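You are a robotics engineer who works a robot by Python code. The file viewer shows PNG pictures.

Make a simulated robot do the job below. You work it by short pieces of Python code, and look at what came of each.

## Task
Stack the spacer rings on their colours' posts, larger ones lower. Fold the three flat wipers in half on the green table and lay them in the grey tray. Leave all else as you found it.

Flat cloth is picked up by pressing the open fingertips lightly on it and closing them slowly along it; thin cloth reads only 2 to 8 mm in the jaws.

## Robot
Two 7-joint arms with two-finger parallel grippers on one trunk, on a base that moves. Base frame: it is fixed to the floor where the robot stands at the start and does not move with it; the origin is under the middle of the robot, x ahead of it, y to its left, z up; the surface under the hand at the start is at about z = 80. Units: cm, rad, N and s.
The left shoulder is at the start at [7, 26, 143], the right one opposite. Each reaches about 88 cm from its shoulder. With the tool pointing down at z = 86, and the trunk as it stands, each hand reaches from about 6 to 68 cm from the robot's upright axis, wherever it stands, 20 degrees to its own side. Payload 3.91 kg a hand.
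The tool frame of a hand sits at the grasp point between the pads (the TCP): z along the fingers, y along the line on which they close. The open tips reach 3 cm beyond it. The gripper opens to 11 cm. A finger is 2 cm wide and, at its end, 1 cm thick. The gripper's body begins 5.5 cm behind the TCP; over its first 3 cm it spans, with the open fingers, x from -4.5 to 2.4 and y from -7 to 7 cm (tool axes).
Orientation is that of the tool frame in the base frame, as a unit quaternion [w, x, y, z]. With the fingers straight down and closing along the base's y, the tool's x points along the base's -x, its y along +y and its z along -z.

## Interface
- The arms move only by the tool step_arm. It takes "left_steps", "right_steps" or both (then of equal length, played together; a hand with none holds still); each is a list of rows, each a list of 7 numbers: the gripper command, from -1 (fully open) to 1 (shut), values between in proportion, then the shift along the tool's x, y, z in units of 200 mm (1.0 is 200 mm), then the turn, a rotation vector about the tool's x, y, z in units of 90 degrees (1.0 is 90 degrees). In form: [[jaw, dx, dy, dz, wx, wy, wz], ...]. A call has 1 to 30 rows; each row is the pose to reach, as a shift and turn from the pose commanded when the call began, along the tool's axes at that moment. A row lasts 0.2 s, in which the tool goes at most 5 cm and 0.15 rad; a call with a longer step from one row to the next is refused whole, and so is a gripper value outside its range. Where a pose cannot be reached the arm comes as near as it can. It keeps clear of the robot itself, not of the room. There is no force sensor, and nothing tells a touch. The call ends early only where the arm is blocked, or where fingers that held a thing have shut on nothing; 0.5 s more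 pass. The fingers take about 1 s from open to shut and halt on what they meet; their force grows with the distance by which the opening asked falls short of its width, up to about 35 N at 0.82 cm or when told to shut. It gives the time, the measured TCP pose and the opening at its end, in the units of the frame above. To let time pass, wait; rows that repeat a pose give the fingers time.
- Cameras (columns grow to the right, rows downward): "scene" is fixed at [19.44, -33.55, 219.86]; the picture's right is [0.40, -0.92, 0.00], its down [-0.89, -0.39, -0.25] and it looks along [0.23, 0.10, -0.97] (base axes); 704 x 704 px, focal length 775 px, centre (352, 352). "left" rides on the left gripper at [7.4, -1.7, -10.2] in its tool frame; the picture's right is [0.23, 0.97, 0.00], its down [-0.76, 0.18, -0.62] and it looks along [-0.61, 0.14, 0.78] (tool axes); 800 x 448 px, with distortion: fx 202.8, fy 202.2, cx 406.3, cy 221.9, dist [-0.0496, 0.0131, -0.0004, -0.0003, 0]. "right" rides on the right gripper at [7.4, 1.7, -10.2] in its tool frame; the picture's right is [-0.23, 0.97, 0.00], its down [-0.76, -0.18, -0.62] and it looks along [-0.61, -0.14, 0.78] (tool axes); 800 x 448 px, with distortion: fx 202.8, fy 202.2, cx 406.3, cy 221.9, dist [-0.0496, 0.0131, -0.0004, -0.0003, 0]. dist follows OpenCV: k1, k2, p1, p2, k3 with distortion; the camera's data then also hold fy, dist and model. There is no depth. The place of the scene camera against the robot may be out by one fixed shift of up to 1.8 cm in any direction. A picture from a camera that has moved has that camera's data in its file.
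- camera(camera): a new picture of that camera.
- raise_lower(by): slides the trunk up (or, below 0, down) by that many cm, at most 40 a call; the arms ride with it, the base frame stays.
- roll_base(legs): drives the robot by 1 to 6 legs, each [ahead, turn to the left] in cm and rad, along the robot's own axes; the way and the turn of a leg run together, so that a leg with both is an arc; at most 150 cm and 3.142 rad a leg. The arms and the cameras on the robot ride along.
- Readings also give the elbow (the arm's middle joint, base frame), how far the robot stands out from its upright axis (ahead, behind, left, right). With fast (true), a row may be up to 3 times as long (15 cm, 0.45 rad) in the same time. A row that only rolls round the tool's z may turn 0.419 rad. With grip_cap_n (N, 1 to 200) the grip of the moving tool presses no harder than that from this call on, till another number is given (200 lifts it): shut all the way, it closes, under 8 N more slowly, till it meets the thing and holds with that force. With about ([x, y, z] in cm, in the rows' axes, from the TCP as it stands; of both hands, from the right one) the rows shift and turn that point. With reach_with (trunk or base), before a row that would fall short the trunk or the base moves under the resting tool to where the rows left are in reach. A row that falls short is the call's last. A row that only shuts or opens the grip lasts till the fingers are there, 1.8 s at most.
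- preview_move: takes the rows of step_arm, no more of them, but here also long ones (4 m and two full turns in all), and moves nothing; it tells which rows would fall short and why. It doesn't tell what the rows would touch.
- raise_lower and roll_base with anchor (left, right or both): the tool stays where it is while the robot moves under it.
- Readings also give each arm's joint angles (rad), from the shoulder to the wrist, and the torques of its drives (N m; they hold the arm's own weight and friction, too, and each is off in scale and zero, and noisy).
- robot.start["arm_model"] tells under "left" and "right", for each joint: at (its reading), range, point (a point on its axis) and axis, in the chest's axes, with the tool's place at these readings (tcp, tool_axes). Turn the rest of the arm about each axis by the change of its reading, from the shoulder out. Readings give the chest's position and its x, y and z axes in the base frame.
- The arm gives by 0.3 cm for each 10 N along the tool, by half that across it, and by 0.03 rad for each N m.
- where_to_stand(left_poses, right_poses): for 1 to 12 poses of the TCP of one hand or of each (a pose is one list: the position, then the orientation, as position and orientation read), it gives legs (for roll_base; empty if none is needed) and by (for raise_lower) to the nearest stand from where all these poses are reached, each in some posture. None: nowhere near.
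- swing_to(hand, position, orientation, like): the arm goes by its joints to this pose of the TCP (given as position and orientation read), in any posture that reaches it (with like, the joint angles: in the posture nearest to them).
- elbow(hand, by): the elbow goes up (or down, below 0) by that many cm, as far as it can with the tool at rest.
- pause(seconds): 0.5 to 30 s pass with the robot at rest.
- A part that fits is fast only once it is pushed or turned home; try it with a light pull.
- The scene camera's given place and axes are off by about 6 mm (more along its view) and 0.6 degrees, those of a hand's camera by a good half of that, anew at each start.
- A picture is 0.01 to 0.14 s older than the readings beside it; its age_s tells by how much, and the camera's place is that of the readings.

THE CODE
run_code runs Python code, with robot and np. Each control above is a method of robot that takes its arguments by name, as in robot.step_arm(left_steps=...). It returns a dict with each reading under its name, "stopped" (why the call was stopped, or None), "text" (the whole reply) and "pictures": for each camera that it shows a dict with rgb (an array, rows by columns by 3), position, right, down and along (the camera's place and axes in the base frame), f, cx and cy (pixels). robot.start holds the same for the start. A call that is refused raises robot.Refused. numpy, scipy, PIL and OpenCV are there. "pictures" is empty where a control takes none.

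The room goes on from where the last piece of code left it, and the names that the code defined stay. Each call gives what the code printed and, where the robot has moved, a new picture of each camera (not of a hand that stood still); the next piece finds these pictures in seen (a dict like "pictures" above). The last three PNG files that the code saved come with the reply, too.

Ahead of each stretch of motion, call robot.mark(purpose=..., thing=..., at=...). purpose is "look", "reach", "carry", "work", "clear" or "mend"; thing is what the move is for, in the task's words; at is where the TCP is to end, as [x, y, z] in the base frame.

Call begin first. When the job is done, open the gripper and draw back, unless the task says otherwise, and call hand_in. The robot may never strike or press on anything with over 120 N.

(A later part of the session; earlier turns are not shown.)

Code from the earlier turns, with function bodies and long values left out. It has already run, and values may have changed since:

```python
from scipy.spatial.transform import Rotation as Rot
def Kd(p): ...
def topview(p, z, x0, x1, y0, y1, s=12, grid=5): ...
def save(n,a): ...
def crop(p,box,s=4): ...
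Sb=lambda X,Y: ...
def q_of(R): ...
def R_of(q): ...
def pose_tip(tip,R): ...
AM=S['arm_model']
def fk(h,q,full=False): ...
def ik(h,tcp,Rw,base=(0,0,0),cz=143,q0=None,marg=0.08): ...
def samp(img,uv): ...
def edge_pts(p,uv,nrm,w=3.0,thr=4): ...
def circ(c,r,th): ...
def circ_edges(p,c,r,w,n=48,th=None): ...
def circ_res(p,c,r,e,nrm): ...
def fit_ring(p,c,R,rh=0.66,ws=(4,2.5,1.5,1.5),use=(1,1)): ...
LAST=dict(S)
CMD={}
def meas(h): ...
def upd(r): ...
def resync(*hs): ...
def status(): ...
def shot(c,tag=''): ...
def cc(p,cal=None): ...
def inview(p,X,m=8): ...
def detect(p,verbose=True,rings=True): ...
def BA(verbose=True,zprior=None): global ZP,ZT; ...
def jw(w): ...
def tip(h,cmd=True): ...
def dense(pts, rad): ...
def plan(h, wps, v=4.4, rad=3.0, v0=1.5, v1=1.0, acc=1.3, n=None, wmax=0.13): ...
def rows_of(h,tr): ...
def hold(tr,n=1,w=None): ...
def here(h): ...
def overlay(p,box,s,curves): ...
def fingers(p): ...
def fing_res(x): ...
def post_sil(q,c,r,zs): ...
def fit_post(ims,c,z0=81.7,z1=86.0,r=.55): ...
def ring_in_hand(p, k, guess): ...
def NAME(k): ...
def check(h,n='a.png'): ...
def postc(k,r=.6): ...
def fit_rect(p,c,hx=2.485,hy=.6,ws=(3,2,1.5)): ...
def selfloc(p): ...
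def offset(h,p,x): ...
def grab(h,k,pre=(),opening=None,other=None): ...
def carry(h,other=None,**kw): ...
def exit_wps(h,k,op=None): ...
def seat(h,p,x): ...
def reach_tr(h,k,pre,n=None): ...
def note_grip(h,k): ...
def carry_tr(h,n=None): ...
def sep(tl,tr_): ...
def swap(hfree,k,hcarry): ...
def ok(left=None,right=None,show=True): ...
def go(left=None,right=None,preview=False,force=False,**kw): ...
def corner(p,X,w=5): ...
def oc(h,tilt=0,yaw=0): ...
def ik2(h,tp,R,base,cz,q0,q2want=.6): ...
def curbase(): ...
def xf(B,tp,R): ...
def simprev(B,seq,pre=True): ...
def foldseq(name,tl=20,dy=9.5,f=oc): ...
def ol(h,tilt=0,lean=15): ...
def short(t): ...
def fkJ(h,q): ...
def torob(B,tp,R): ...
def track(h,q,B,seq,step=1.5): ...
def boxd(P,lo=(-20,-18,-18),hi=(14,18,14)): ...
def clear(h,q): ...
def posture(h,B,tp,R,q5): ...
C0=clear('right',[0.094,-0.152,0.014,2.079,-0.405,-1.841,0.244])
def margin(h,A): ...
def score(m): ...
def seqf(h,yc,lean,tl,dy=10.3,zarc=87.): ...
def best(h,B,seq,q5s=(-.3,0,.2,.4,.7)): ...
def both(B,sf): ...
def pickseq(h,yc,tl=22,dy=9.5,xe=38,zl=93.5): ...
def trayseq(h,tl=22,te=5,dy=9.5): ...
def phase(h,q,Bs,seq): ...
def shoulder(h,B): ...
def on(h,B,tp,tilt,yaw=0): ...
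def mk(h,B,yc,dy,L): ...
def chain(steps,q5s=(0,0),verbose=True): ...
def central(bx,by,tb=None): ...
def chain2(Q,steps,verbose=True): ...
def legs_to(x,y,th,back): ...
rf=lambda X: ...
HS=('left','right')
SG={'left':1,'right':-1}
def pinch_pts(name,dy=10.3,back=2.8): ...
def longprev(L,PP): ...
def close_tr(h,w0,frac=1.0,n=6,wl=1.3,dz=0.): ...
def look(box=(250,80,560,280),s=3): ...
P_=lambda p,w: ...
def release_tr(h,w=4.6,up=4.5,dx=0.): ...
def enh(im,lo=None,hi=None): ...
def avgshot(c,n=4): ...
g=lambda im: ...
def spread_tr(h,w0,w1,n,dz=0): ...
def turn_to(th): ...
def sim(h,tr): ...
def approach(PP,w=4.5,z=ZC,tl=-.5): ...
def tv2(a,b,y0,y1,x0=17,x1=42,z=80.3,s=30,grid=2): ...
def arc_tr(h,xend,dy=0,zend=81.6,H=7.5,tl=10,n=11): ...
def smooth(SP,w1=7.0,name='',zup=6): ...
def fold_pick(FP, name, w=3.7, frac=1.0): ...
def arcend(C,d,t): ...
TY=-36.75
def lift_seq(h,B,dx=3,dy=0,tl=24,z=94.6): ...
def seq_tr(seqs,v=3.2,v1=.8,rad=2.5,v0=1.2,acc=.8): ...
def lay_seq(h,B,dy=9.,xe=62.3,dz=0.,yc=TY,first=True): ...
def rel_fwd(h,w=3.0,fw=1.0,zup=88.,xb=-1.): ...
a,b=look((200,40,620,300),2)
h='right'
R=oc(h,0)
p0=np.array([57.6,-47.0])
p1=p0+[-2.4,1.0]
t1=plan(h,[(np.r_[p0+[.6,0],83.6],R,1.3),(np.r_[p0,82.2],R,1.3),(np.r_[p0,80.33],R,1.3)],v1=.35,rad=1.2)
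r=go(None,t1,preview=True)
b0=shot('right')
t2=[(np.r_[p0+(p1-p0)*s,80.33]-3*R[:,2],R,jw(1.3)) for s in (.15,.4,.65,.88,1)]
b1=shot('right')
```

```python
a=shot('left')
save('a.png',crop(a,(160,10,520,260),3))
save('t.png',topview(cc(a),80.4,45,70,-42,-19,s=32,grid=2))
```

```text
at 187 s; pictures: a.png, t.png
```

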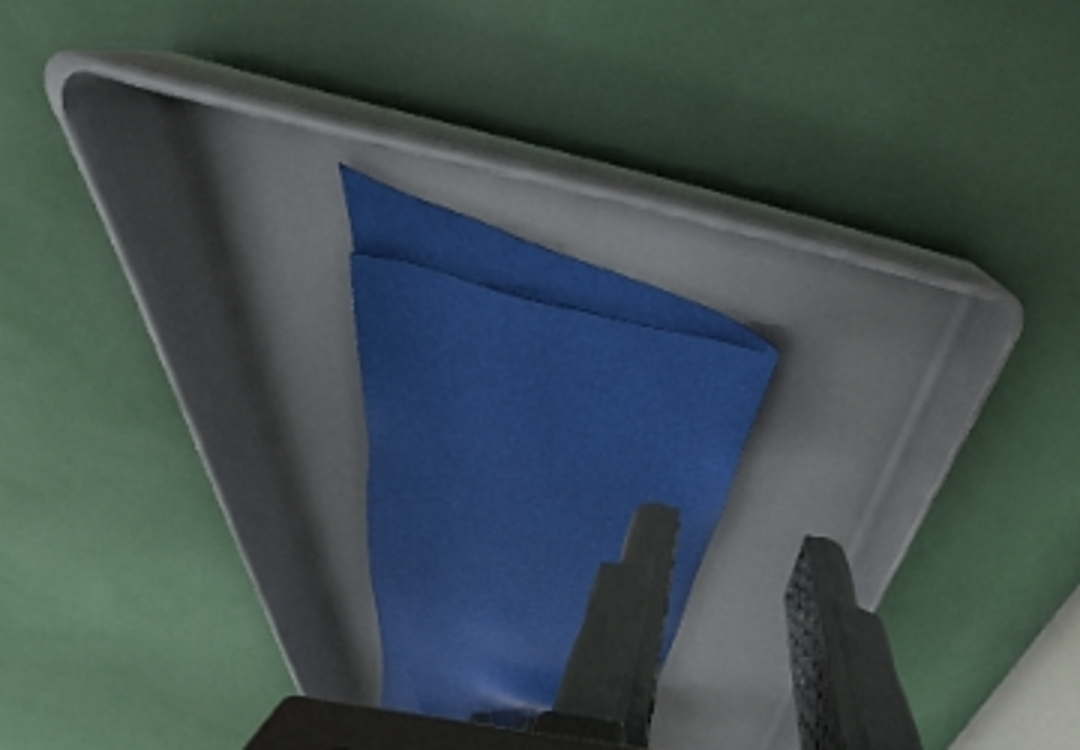

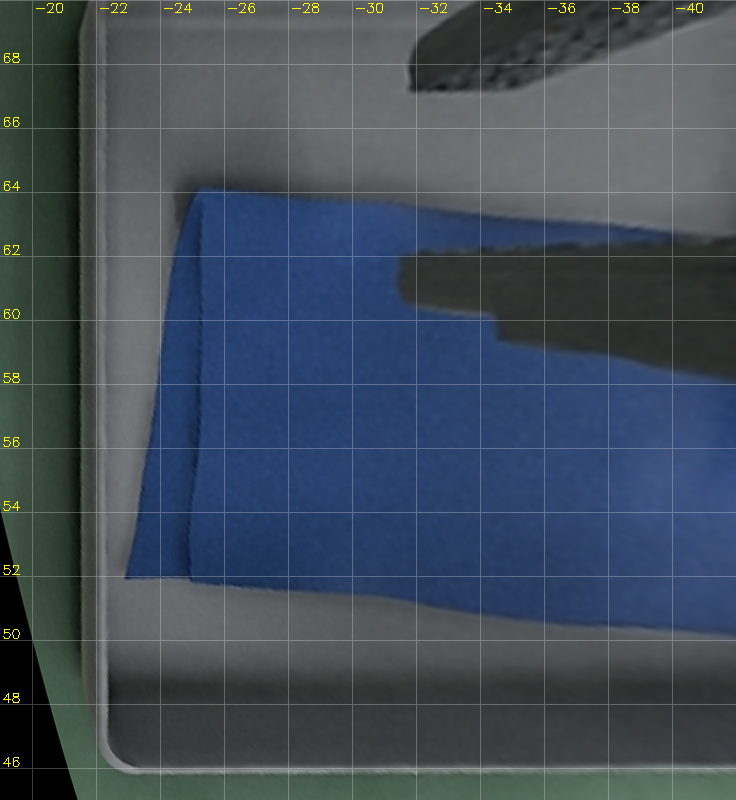

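```python
def xfer(p,R,Bf,Bt):
    Z=Rot.from_euler('z',Bt[2]-Bf[2]).as_matrix()
    return Z@(np.array(p,float)-[Bf[0],Bf[1],0])+[Bt[0],Bt[1],0], Z@R
C=curbase()
FPo={'left':(35.05,-2.6),'right':(34.5,-20.6)}
def evalcycle(C,B1,FP,B2,dxl=4,tl=24,ztr=87.,verbose=False,q0=None,first=None):
    res={}
    for h in HS:
        q=np.array(LAST[h+'_joint angles'] if q0 is None else q0[h])
        pp=np.array([FP[h][0]+.7-1.85,FP[h][1]])
        s0=[(np.r_[tip(h)[:2],88.],on(h,C,tip(h),6)), xfer(np.r_[pp,ztr],on(h,B1,pp,4),B1,C)]
        o,A0=track(h,q,C,s0,2.5)
        s1=[(np.r_[pp,83.3],oc(h,-4)),(np.r_[pp,80],oc(h,-4)),(np.r_[pp-[1.6,0],80],oc(h,-4))]
        a=np.r_[pp-[1.6,0],80]
        fw=np.array([np.cos(B1[2]),np.sin(B1[2])])
        s1+=[(p,on(h,B1,p,t)) for p,t in((a+[0,0,4],5),(a+[*(fw*dxl*.2),9.5],16),(np.r_[a[:2]+fw*dxl,94.6],tl))]
        o,A1=track(h,o[-1,:7],B1,s1,2.5)
        y=TY+SG[h]*9
        s2=[((44.5,y,94.3),on(h,B2,(44.5,y),22))]+lay_seq(h,B2)
        o,A2=track(h,o[-1,:7],B2,s2,2.5)
        res[h]=[np.round(margin(h,A),2) for A in (A0,A1,A2)]
    return res
import time; t0=time.time()
for d,t in ((-8,.5),(-8,.65),(-11,.5),(-11,.65),(-11,.35),(-14,.35),(-14,.5)):
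    B1=arcend(C,d,t); r=evalcycle(C,B1,FPo,C)
    print(d,t,np.round(B1[:3],2))
    for h in HS: print('   ',h,*r[h])
print(time.time()-t0)
```

```text
-8 0.5 [  4.86 -14.28  -0.03]
    left [1.49 0.17 0.   0.07] [ 2.28 -0.11  0.    0.07] [ 2.5  -0.09  0.    0.1 ]
    right [-0.71  0.15  0.    0.13] [ 1.16 -0.02  0.    0.08] [ 0.   -0.01  0.    0.17]
-8 0.65 [  4.77 -14.86   0.12]
    left [1.49 0.17 0.   0.05] [ 1.68 -0.04  0.    0.07] [ 2.42 -0.03  0.    0.08]
    right [-0.61  0.15  0.    0.13] [ 1.71 -0.09  0.    0.1 ] [-0.15 -0.07  0.    0.17]
-11 0.5 [  2.   -13.46  -0.03]
    left [1.49 0.17 0.   0.06] [ 1.81 -0.05  0.    0.07] [ 2.44 -0.04  0.    0.08]
    right [-0.68  0.15  0.    0.13] [0.81 0.02 0.   0.08] [0.1  0.03 0.   0.17]
-11 0.65 [  1.88 -14.27   0.12]
    left [1.46 0.17 0.   0.04] [1.17 0.03 0.   0.08] [2.33 0.02 0.   0.08]
    right [-0.59  0.15  0.    0.13] [ 1.34 -0.05  0.    0.07] [ 0.   -0.03  0.    0.17]
-11 0.35 [  2.2  -12.67  -0.18]
    left [1.49 0.15 0.   0.07] [ 2.25 -0.12  0.    0.07] [ 2.44 -0.1   0.    0.12]
    right [-0.83  0.14  0.    0.13] [0.04 0.09 0.   0.08] [0.15 0.09 0.   0.17]
-14 0.35 [ -0.6  -11.63  -0.18]
    left [1.49 0.17 0.   0.07] [ 1.89 -0.06  0.    0.07] [ 2.47 -0.05  0.    0.1 ]
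    right [-0.81  0.14  0.    0.13] [-0.28  0.14  0.    0.08] [0.17 0.1  0.   0.17]
-14 0.5 [ -0.85 -12.65  -0.03]
    left [1.49 0.17 0.   0.04] [1.39 0.02 0.   0.08] [2.39 0.02 0.   0.08]
    right [-0.66  0.15  0.    0.13] [0.51 0.06 0.   0.08] [0.18 0.08 0.   0.17]
0.5200715065002441
at 187 s; pictures: none, as the robot has not moved
```

```python
print(np.round(AM['left']['range'],2).tolist()); print(np.round(AM['right']['range'],2).tolist())
def detail(C,B1,FP,B2,dxl=4,tl=24,ztr=87.,tt=4):
    for h in HS:
        q=np.array(LAST[h+'_joint angles'])
        pp=np.array([FP[h][0]+.7-1.85,FP[h][1]])
        s0=[(np.r_[tip(h)[:2],88.],on(h,C,tip(h),6)), xfer(np.r_[pp,ztr],on(h,B1,pp,tt),B1,C)]
        o,A0=track(h,q,C,s0,2.5); O=[o]
        print(h,'clear along first',np.round([clear(h,q[:7])-C0 for q in A0[::2]],1))
        s1=[(np.r_[pp,83.3],oc(h,-4)),(np.r_[pp,80],oc(h,-4)),(np.r_[pp-[1.6,0],80],oc(h,-4))]
        a=np.r_[pp-[1.6,0],80]
        fw=np.array([np.cos(B1[2]),np.sin(B1[2])])
        s1+=[(p,on(h,B1,p,t)) for p,t in((a+[0,0,4],5),(a+[*(fw*dxl*.2),9.5],16),(np.r_[a[:2]+fw*dxl,94.6],tl))]
        o,A1=track(h,o[-1,:7],B1,s1,2.5); O.append(o)
        print('   after arc at',np.round(xfer(*s1[-1],B1,B2)[0],1))
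        y=TY+SG[h]*9
        s2=[((44.5,y,94.3),on(h,B2,(44.5,y),22))]+lay_seq(h,B2)
        o,A2=track(h,o[-1,:7],B2,s2,2.5); O.append(o)
        for q in np.vstack(O): print('   ',np.round(q,2),round(clear(h,q[:7])-C0,1))
B1=arcend(C,-11,.56); print(B1); detail(C,B1,FPo,C)
```

```text
[[-1.15, 2.97], [-0.4, 2.57], [-2.57, 2.57], [0.03, 2.51], [-1.47, 1.47], [-2.01, 2.01], [-3.0, 3.0]]
[[-1.15, 2.97], [-0.4, 2.57], [-2.57, 2.57], [0.03, 2.51], [-1.47, 1.47], [-2.01, 2.01], [-3.0, 3.0]]
(np.float64(1.9455692791822585), np.float64(-13.784086453099306), np.float64(0.031911155731160656), np.float64(142.83))
left clear along first [1.5 1.5 1.6 1.7 1.9 2.3]
   after arc at [ 47.6 -25.1  94.6]
    [ 0.19 -0.06 -0.2   1.59 -0.11 -1.68 -0.72  0.  ] 1.5
    [-0.16  0.   -0.41  1.94 -0.31 -1.73 -0.9   0.  ] 2.3
    [-0.1  -0.04 -0.37  1.76 -0.3  -1.75 -0.93  0.  ] 1.6
    [-0.09 -0.01 -0.4   1.65 -0.3  -1.64 -0.9   0.  ] 2.0
    [-0.12  0.   -0.42  1.68 -0.3  -1.64 -0.88  0.  ] 2.3
    [-0.19  0.07 -0.47  1.89 -0.3  -1.61 -0.84  0.  ] 3.4
    [-0.27  0.08 -0.41  2.11 -0.3  -1.56 -0.89  0.  ] 3.6
    [-0.28  0.01 -0.33  2.23 -0.29 -1.55 -1.01  0.  ] 2.5
    [-0.22  0.04 -0.49  2.19 -0.23 -1.6  -0.34  0.  ] 2.9
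    [-0.19  0.08 -0.51  2.09 -0.24 -1.53 -0.3   0.  ] 3.4
    [-0.13  0.05 -0.44  1.95 -0.24 -1.52 -0.36  0.  ] 3.1
    [-0.01  0.01 -0.33  1.74 -0.26 -1.49 -0.44  0.  ] 2.6
    [ 0.1   0.   -0.27  1.54 -0.28 -1.45 -0.5   0.  ] 2.4
    [ 0.17 -0.   -0.23  1.41 -0.29 -1.44 -0.52  0.  ] 2.4
right clear along first [ 0.2 -0.5 -0.6 -0.3  0.3  0.9  1.7]
   after arc at [ 37.6 -40.1  94.6]
    [ 0.37 -0.15 -0.31  1.29 -0.62 -1.59 -1.14  0.  ] -0.5
    [-0.16 -0.03 -0.42  1.93 -0.47 -1.74 -0.67  0.  ] 1.7
    [-0.11 -0.07 -0.38  1.74 -0.46 -1.75 -0.71  0.  ] 1.1
    [-0.08 -0.03 -0.43  1.63 -0.45 -1.64 -0.66  0.  ] 1.7
    [-0.11 -0.01 -0.46  1.66 -0.45 -1.64 -0.64  0.  ] 2.0
    [-0.17  0.06 -0.51  1.87 -0.45 -1.62 -0.59  0.  ] 3.1
    [-0.27  0.05 -0.43  2.1  -0.46 -1.56 -0.66  0.  ] 3.1
    [-0.29 -0.04 -0.32  2.22 -0.44 -1.56 -0.82  0.  ] 1.7
    [-0.07 -0.12 -0.2   2.02 -0.56 -1.62 -1.38  0.  ] 0.5
    [-0.02 -0.04 -0.27  1.9  -0.55 -1.54 -1.28  0.  ] 1.7
    [ 0.11 -0.03 -0.36  1.69 -0.51 -1.5  -1.22  0.  ] 1.8
    [ 0.31 -0.07 -0.45  1.33 -0.44 -1.39 -1.2   0.  ] 0.8
    [ 0.49 -0.14 -0.5   0.95 -0.37 -1.25 -1.22  0.  ] 0.2
    [ 0.63 -0.21 -0.51  0.64 -0.31 -1.13 -1.27  0.  ] 0.1
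at 187 s; pictures: none, as the robot has not moved
```

```python
C=curbase(); LEG=(-10,.53); B1=arcend(C,*LEG); print(B1)
h='right'; R=CMD[h][1]; a0=tip(h); d=np.array([2.0,-.8,0])
tp=[(a0+d*s-3*R[:,2],R,jw(1.3)) for s in (.25,.6,.9,1)]
# chain: temporarily plan from the end of the push
sv=CMD[h]; CMD[h]=(tp[-1][0],R)
def travel(h,n,FP,B1,C,z=87.):
    pp=np.array([FP[h][0]+.7-1.85,FP[h][1]]); p,R_=xfer(np.r_[pp,z],on(h,B1,pp,4),B1,C)
    a=tip(h); w=[]
    if a[2]<85: w=[(a+[0,0,2.5],None,None),(np.r_[a[0]-2,a[1]+.5,87.5],on(h,C,a,6),2.5)]
    return plan(h,w+[(p,R_,3.7)],n=n,rad=2.5)
tr_=travel('right',None,FPo,B1,C); CMD[h]=sv
TR=tp+tr_; TL=travel('left',len(TR),FPo,B1,C)
print(len(TR),sim('right',TR),sim('left',TL)); print(np.round([p+3*R[:,2] for p,R,j in TR],1))
print(ok(TL,TR))
```

```text
(np.float64(2.9267053799130434), np.float64(-13.879688177708939), np.float64(0.0019111557311606298), np.float64(142.83))
13 (array([-0.52,  0.14,  0.  ,  0.14]), array([-0.16, -0.03, -0.45,  1.93, -0.48, -1.74, -0.65,  0.  ])) (array([1.64, 0.18, 0.  , 0.04]), array([-0.2 ,  0.02, -0.39,  1.98, -0.31, -1.73, -0.89,  0.  ]))
[[ 55.7 -46.2  80.3]
 [ 56.4 -46.5  80.3]
 [ 57.  -46.7  80.3]
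 [ 57.2 -46.8  80.3]
 [ 57.1 -46.8  82.3]
 [ 56.1 -46.5  85.3]
 [ 53.5 -45.5  87.4]
 [ 50.4 -44.2  87.4]
 [ 46.6 -42.5  87.3]
 [ 42.7 -40.9  87.2]
 [ 39.2 -39.3  87.1]
 [ 36.8 -38.3  87. ]
 [ 35.3 -37.6  87. ]]
True
at 187 s; pictures: scene
```

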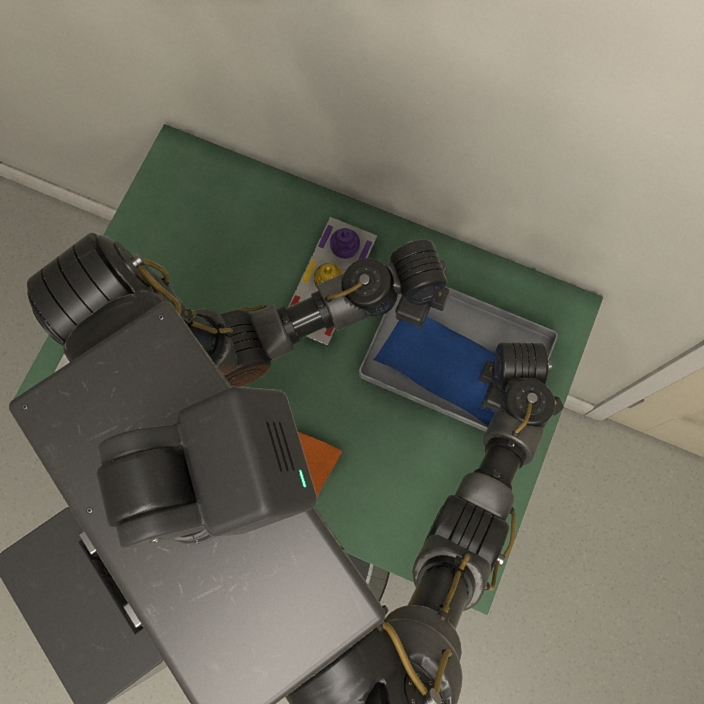

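```python
robot.mark(purpose='clear',thing='blue wiper',at=TR[-1][0].tolist())
go(TL,TR)
s=shot('scene'); save('s.png',topview(cc(s),80.4,44,74,-56,-18,s=22,grid=2)); status()
```

```text
left 13 rows tip [ 45.   -22.45  86.91] err [ 0.11 -0.07 -0.09] rot [-0.002 -0.001  0.005] w 3.67 elb z 105.1 chest 142.8 t 190.3
right 13 rows tip [ 35.51 -37.67  86.95] err [ 0.19 -0.04 -0.05] rot [-0.001 -0.001  0.002] w 3.77 elb z 105.1 chest 142.8 t 190.3
left tip [ 45.   -22.45  86.91] w 3.67 elb [27.5, 4.6, 105.1] q [-0.199, 0.026, -0.401, 1.983, -0.288, -1.724, -0.888]
right tip [ 35.51 -37.67  86.95] w 3.77 elb [3.8, -38.6, 105.1] q [-0.162, -0.031, -0.45, 1.923, -0.501, -1.742, -0.641]
chest [12.51, -16.5, 142.8] base [12.38, -16.41, -0.529] t 190.3 stopped None
at 190 s; pictures: scene, right, left, s.png
```

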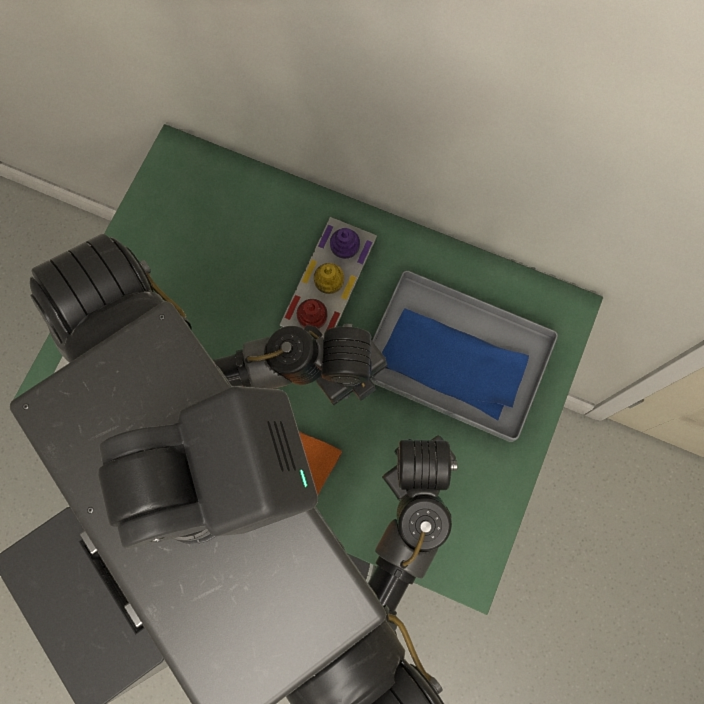

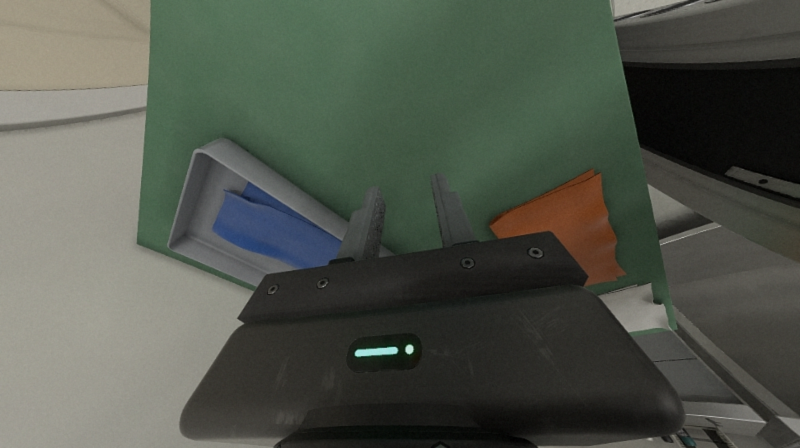

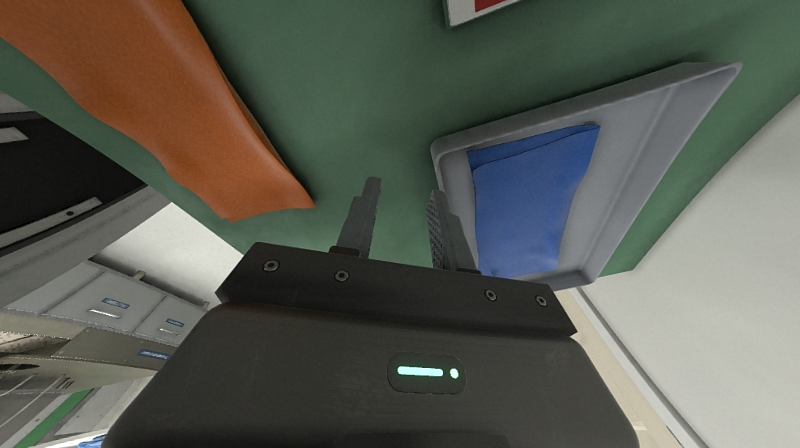

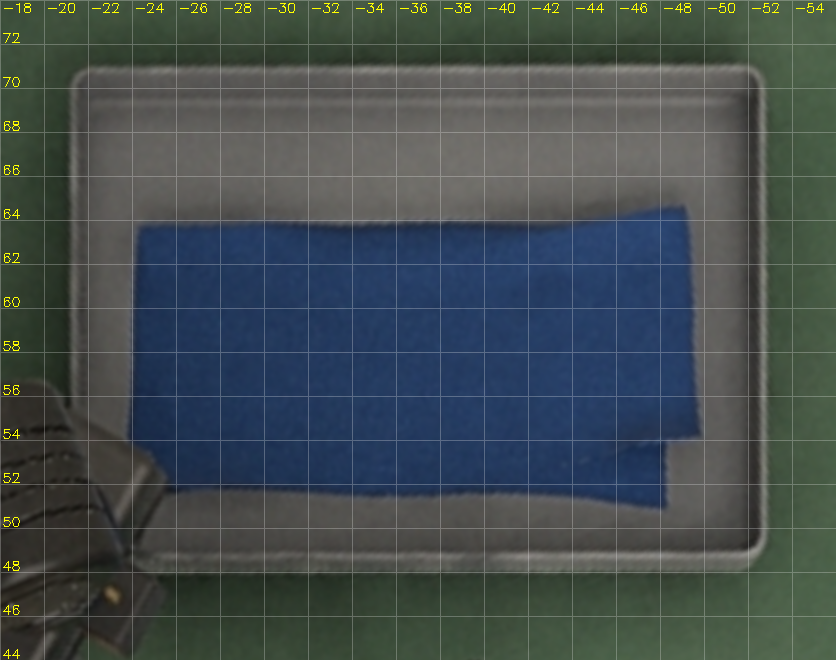

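```python
a,b=shot('left'),shot('right')
save('a.png',crop(b,(195,165,345,275),7))
save('t.png',topview(cc(b),80.4,46,68,-54,-30,s=36,grid=2))
save('s.png',crop(s,(455,335,555,435),9))
```

```text
at 190 s; pictures: a.png, t.png, s.png
```

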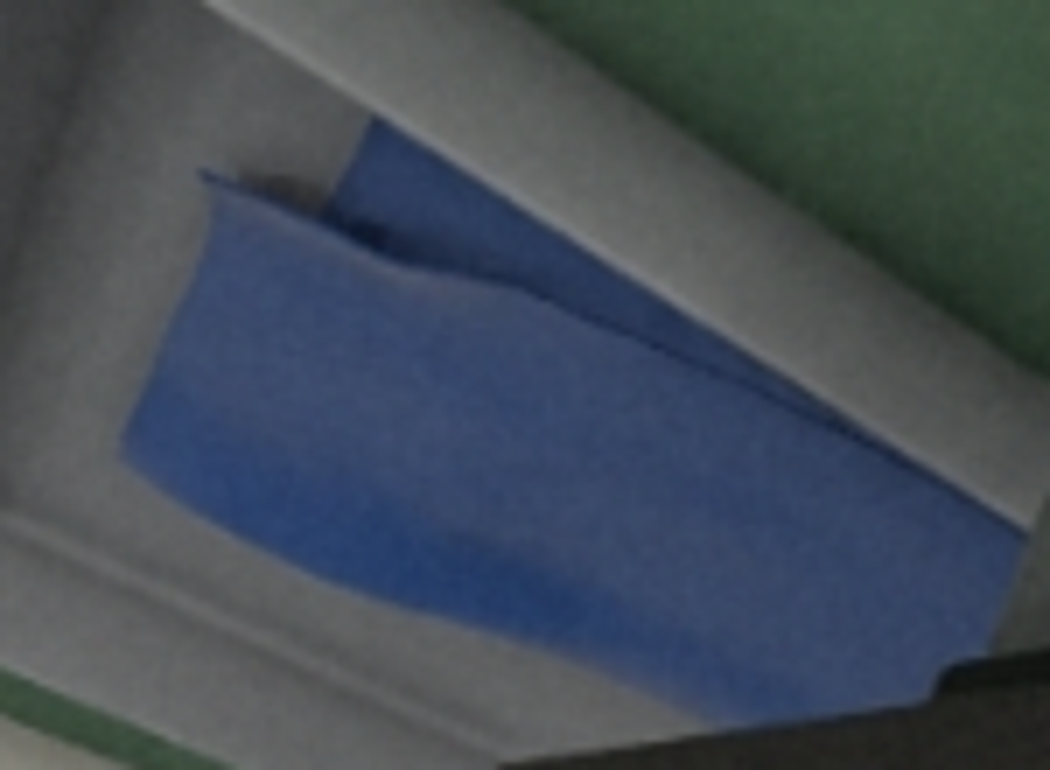

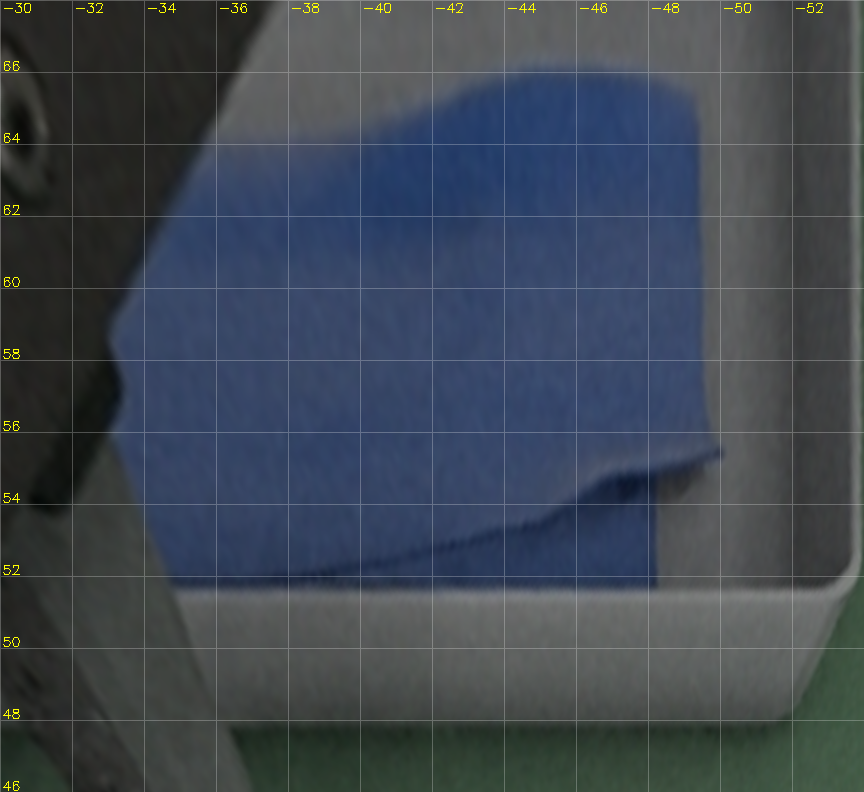

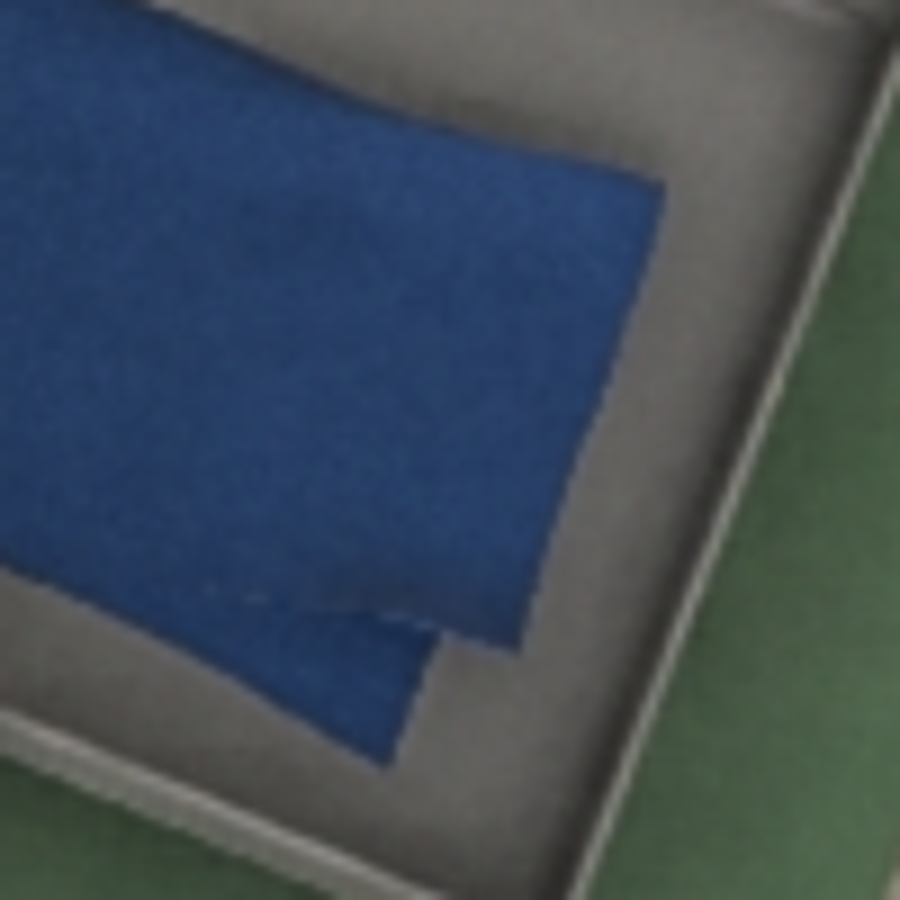

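```python
robot.mark(purpose='reach',thing='orange wiper',at=[33.9,-2.6,90])
r=robot.roll_base(legs=[[float(LEG[0]),float(LEG[1])]]); upd(r); resync(); status()
a,b=look((200,40,620,300),2)
save('t.png',tv2(a,b,-28,5,17,41,80.3,s=30))
```

```text
left tip [34.12 -2.57 86.97] w 3.67 elb [5.3, 11.8, 105.1] q [-0.197, 0.024, -0.4, 1.983, -0.286, -1.726, -0.89]
right tip [ 33.57 -20.47  86.96] w 3.77 elb [6.81, -37.4, 105.1] q [-0.162, -0.03, -0.452, 1.922, -0.499, -1.74, -0.639]
chest [3.0, -13.9, 142.8] base [2.98, -13.88, 0.002] t 192.6 stopped None
at 193 s; pictures: scene, right, left, a.png, t.png
```

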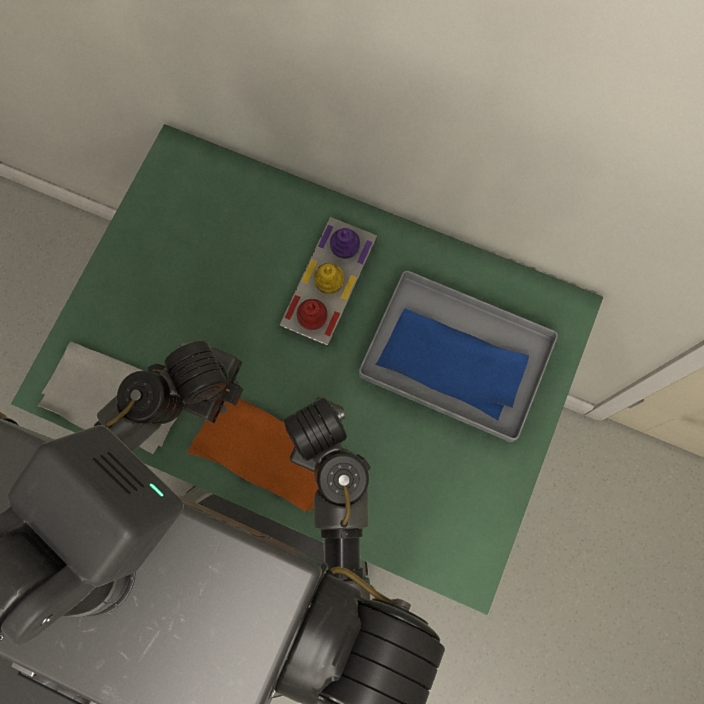

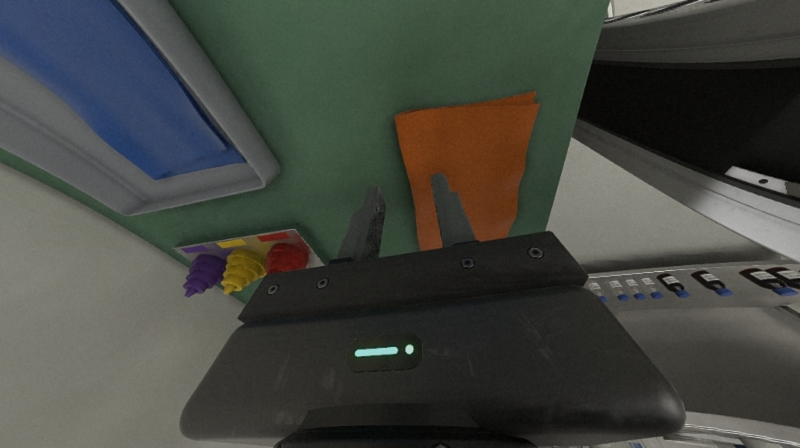

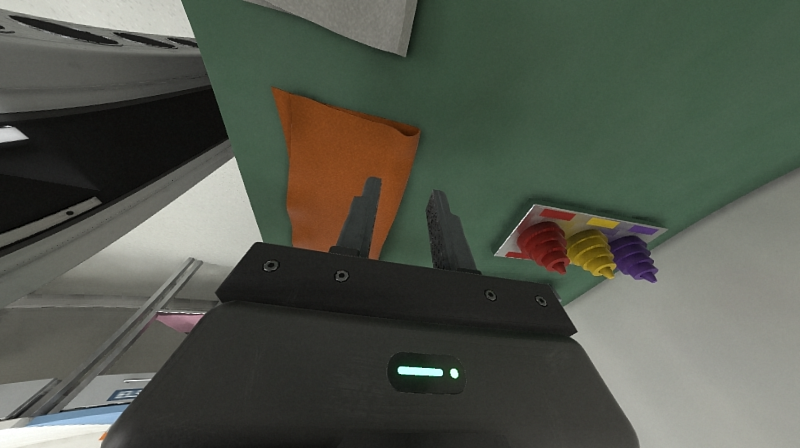

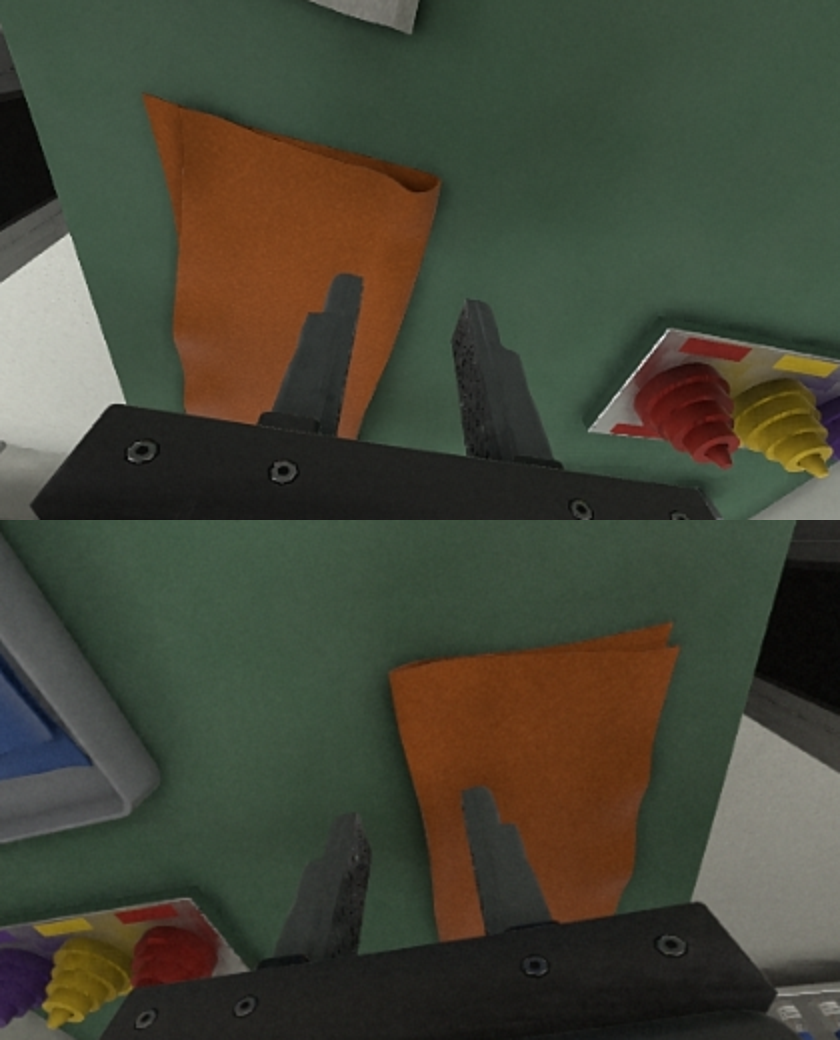

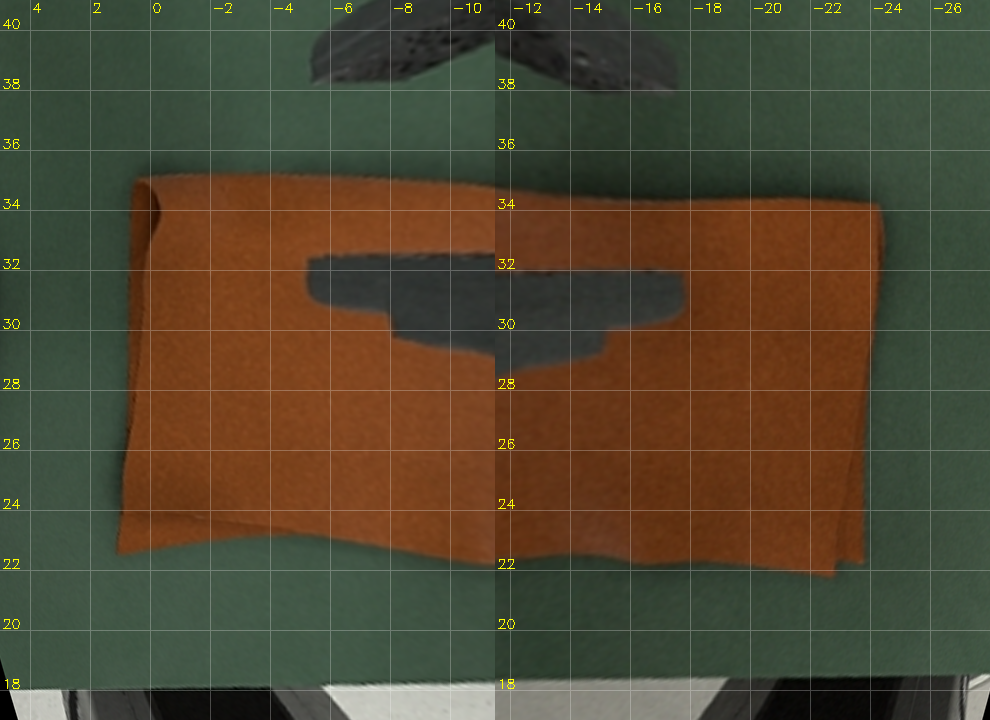

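```python
FPo={'left':(35.15,-2.7),'right':(34.4,-20.7)}
a,b=fold_pick(FPo,'orange wiper',w=3.7,frac=1.)
status()
save('t.png',tv2(a,b,-28,5,17,41,80.3,s=30))
```

```text
(array([2.1 , 0.17, 0.  , 0.07]), array([-0.12,  0.  , -0.4 ,  1.69, -0.28, -1.64, -0.9 ,  0.  ]))
(array([1.11, 0.16, 0.  , 0.07]), array([-0.09, -0.02, -0.47,  1.63, -0.48, -1.63, -0.63,  0.  ]))
left 4 rows tip [33.99 -2.69 80.23] err [-0.01  0.01  0.23] rot [ 0.001 -0.003 -0.   ] w 3.65 elb z 104.9 chest 142.83 t 193.8
right 4 rows tip [ 33.26 -20.73  80.14] err [ 0.01 -0.03  0.24] rot [ 0.001 -0.006 -0.   ] w 3.77 elb z 104.9 chest 142.83 t 193.8
left 6 rows tip [32.52 -2.87 80.26] err [ 0.12 -0.17  0.15] rot [-0.007 -0.     0.002] w 0.24 elb z 105.0 chest 142.79 t 195.5
right 6 rows tip [ 31.81 -20.62  80.13] err [0.16 0.08 0.12] rot [ 0.001 -0.003 -0.   ] w 0.43 elb z 104.9 chest 142.79 t 195.5
left tip [32.52 -2.87 80.26] w 0.24 elb [6.6, 11.3, 105.0] q [-0.162, 0.01, -0.403, 1.731, -0.279, -1.642, -0.892]
right tip [ 31.81 -20.62  80.13] w 0.43 elb [8.5, -38.1, 104.9] q [-0.117, -0.009, -0.49, 1.67, -0.471, -1.639, -0.606]
chest [3.07, -13.96, 142.79] base [2.98, -13.88, 0.002] t 195.5 stopped None
at 195 s; pictures: scene, right, left, a.png, t.png
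```

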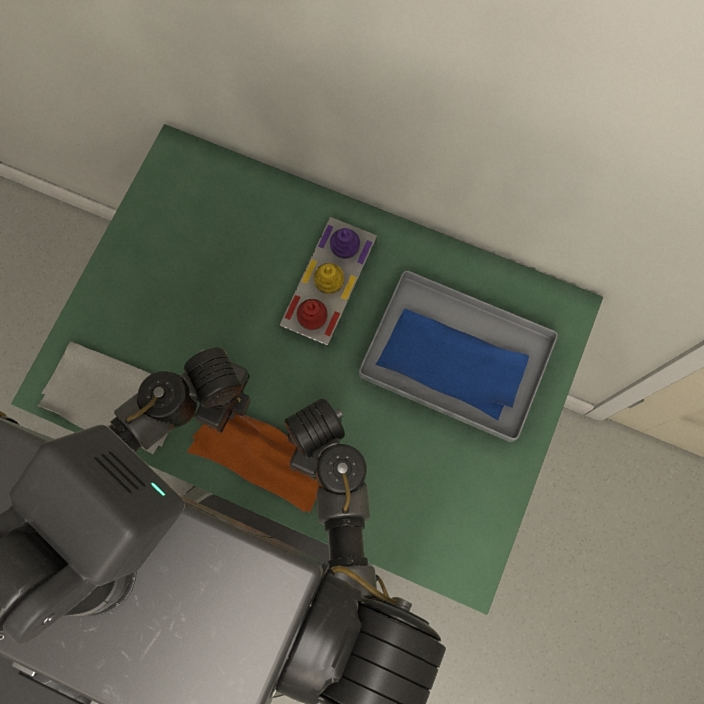

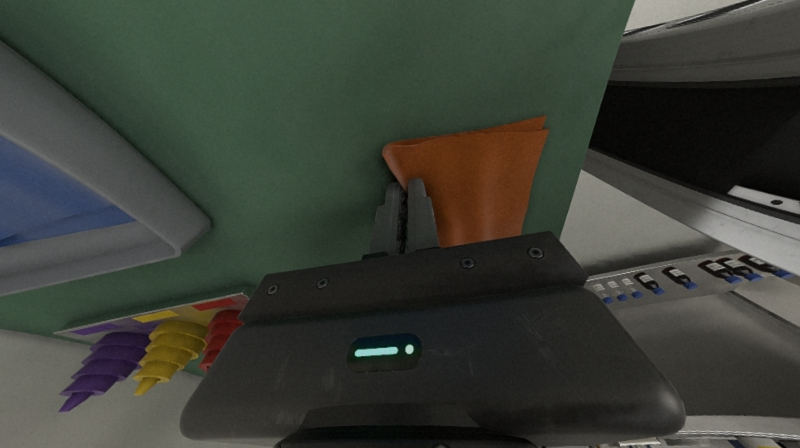

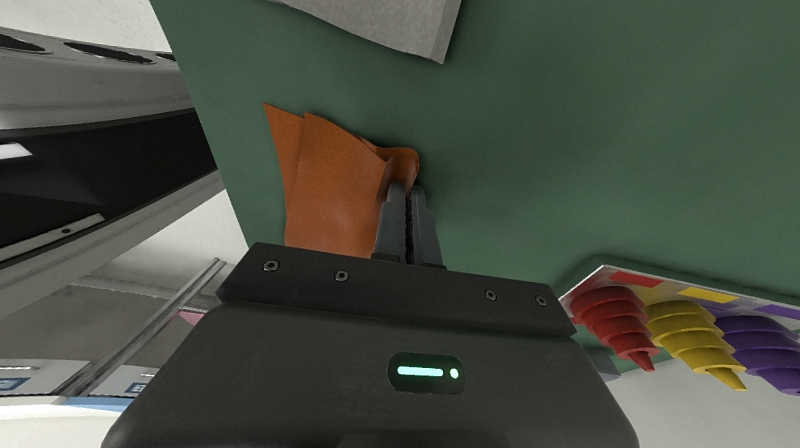

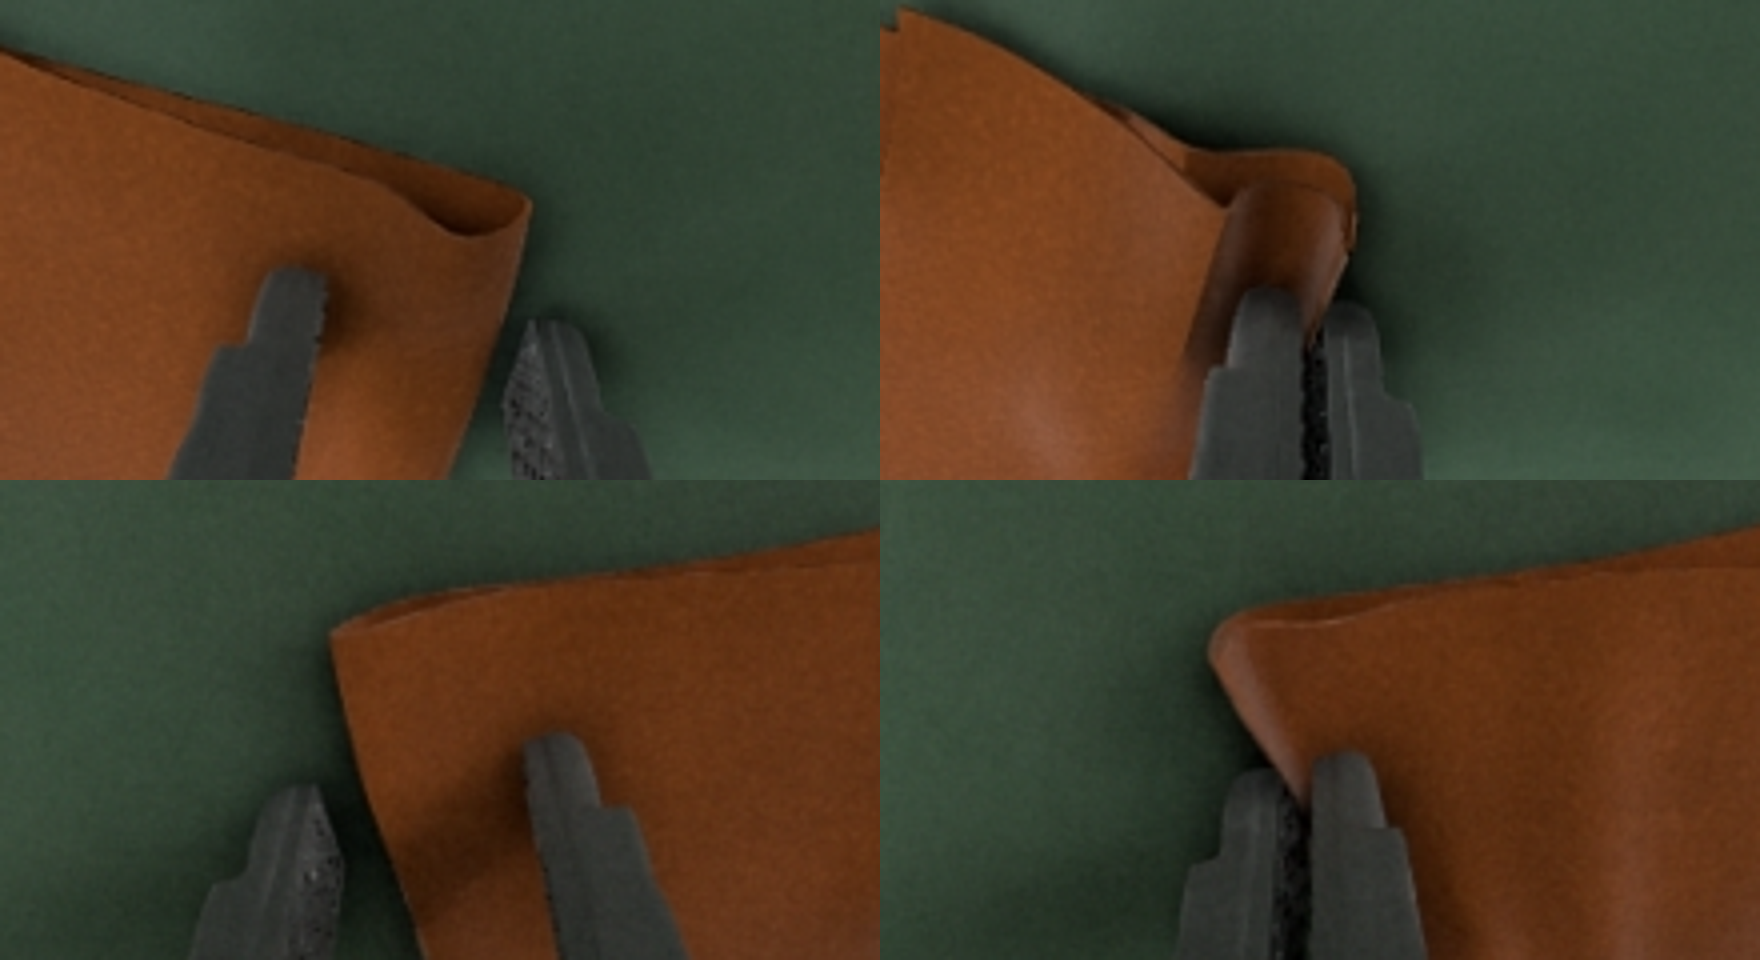

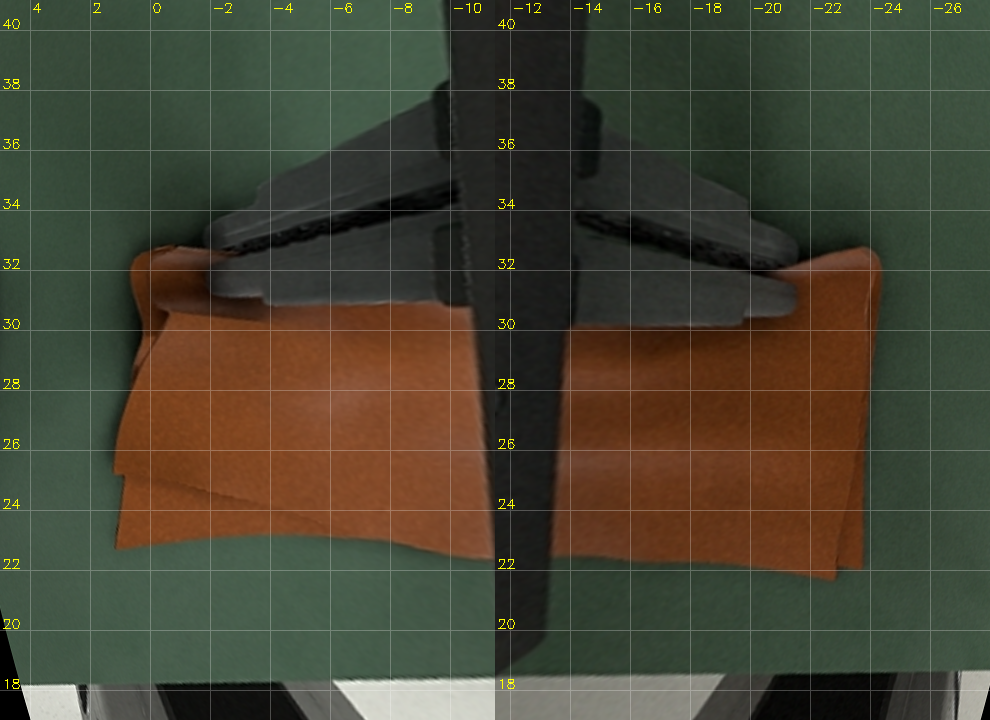

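```python
B=curbase()
T=seq_tr({h:lift_seq(h,B,dx=3.5 if h=='left' else 4.3,tl=24) for h in HS},v=3.2,v1=.8)
for h in HS: print(sim(h,T[h]))
robot.mark(purpose='carry',thing='orange wiper',at=T['left'][-1][0].tolist())
go(T['left'],T['right'])
a,b=look((220,60,600,300),3); status()
```

```text
(array([ 2.9 , -0.06,  0.  ,  0.06]), array([-0.33,  0.03, -0.33,  2.28, -0.24, -1.54, -1.02,  0.  ]))
(array([ 2.02, -0.01,  0.  ,  0.06]), array([-0.29, -0.04, -0.35,  2.23, -0.46, -1.56, -0.81,  0.  ]))
left 8 rows tip [35.9  -2.67 94.55] err [-0.    0.03 -0.05] rot [ 0.001  0.006 -0.003] w 0.24 elb z 106.1 chest 142.8 t 198.1
right 8 rows tip [ 36.03 -20.7   94.52] err [ 0.08 -0.   -0.08] rot [-0.002  0.     0.005] w 0.22 elb z 105.8 chest 142.8 t 198.1
left tip [35.9  -2.67 94.55] w 0.24 elb [0.1, 11.6, 106.1] q [-0.34, 0.012, -0.316, 2.276, -0.239, -1.545, -1.052]
right tip [ 36.03 -20.7   94.52] w 0.22 elb [2.1, -37.7, 105.8] q [-0.29, -0.03, -0.351, 2.222, -0.459, -1.56, -0.806]
chest [3.1, -13.96, 142.8] base [2.98, -13.88, 0.002] t 198.1 stopped None
at 199 s; pictures: scene, right, left, a.png
```

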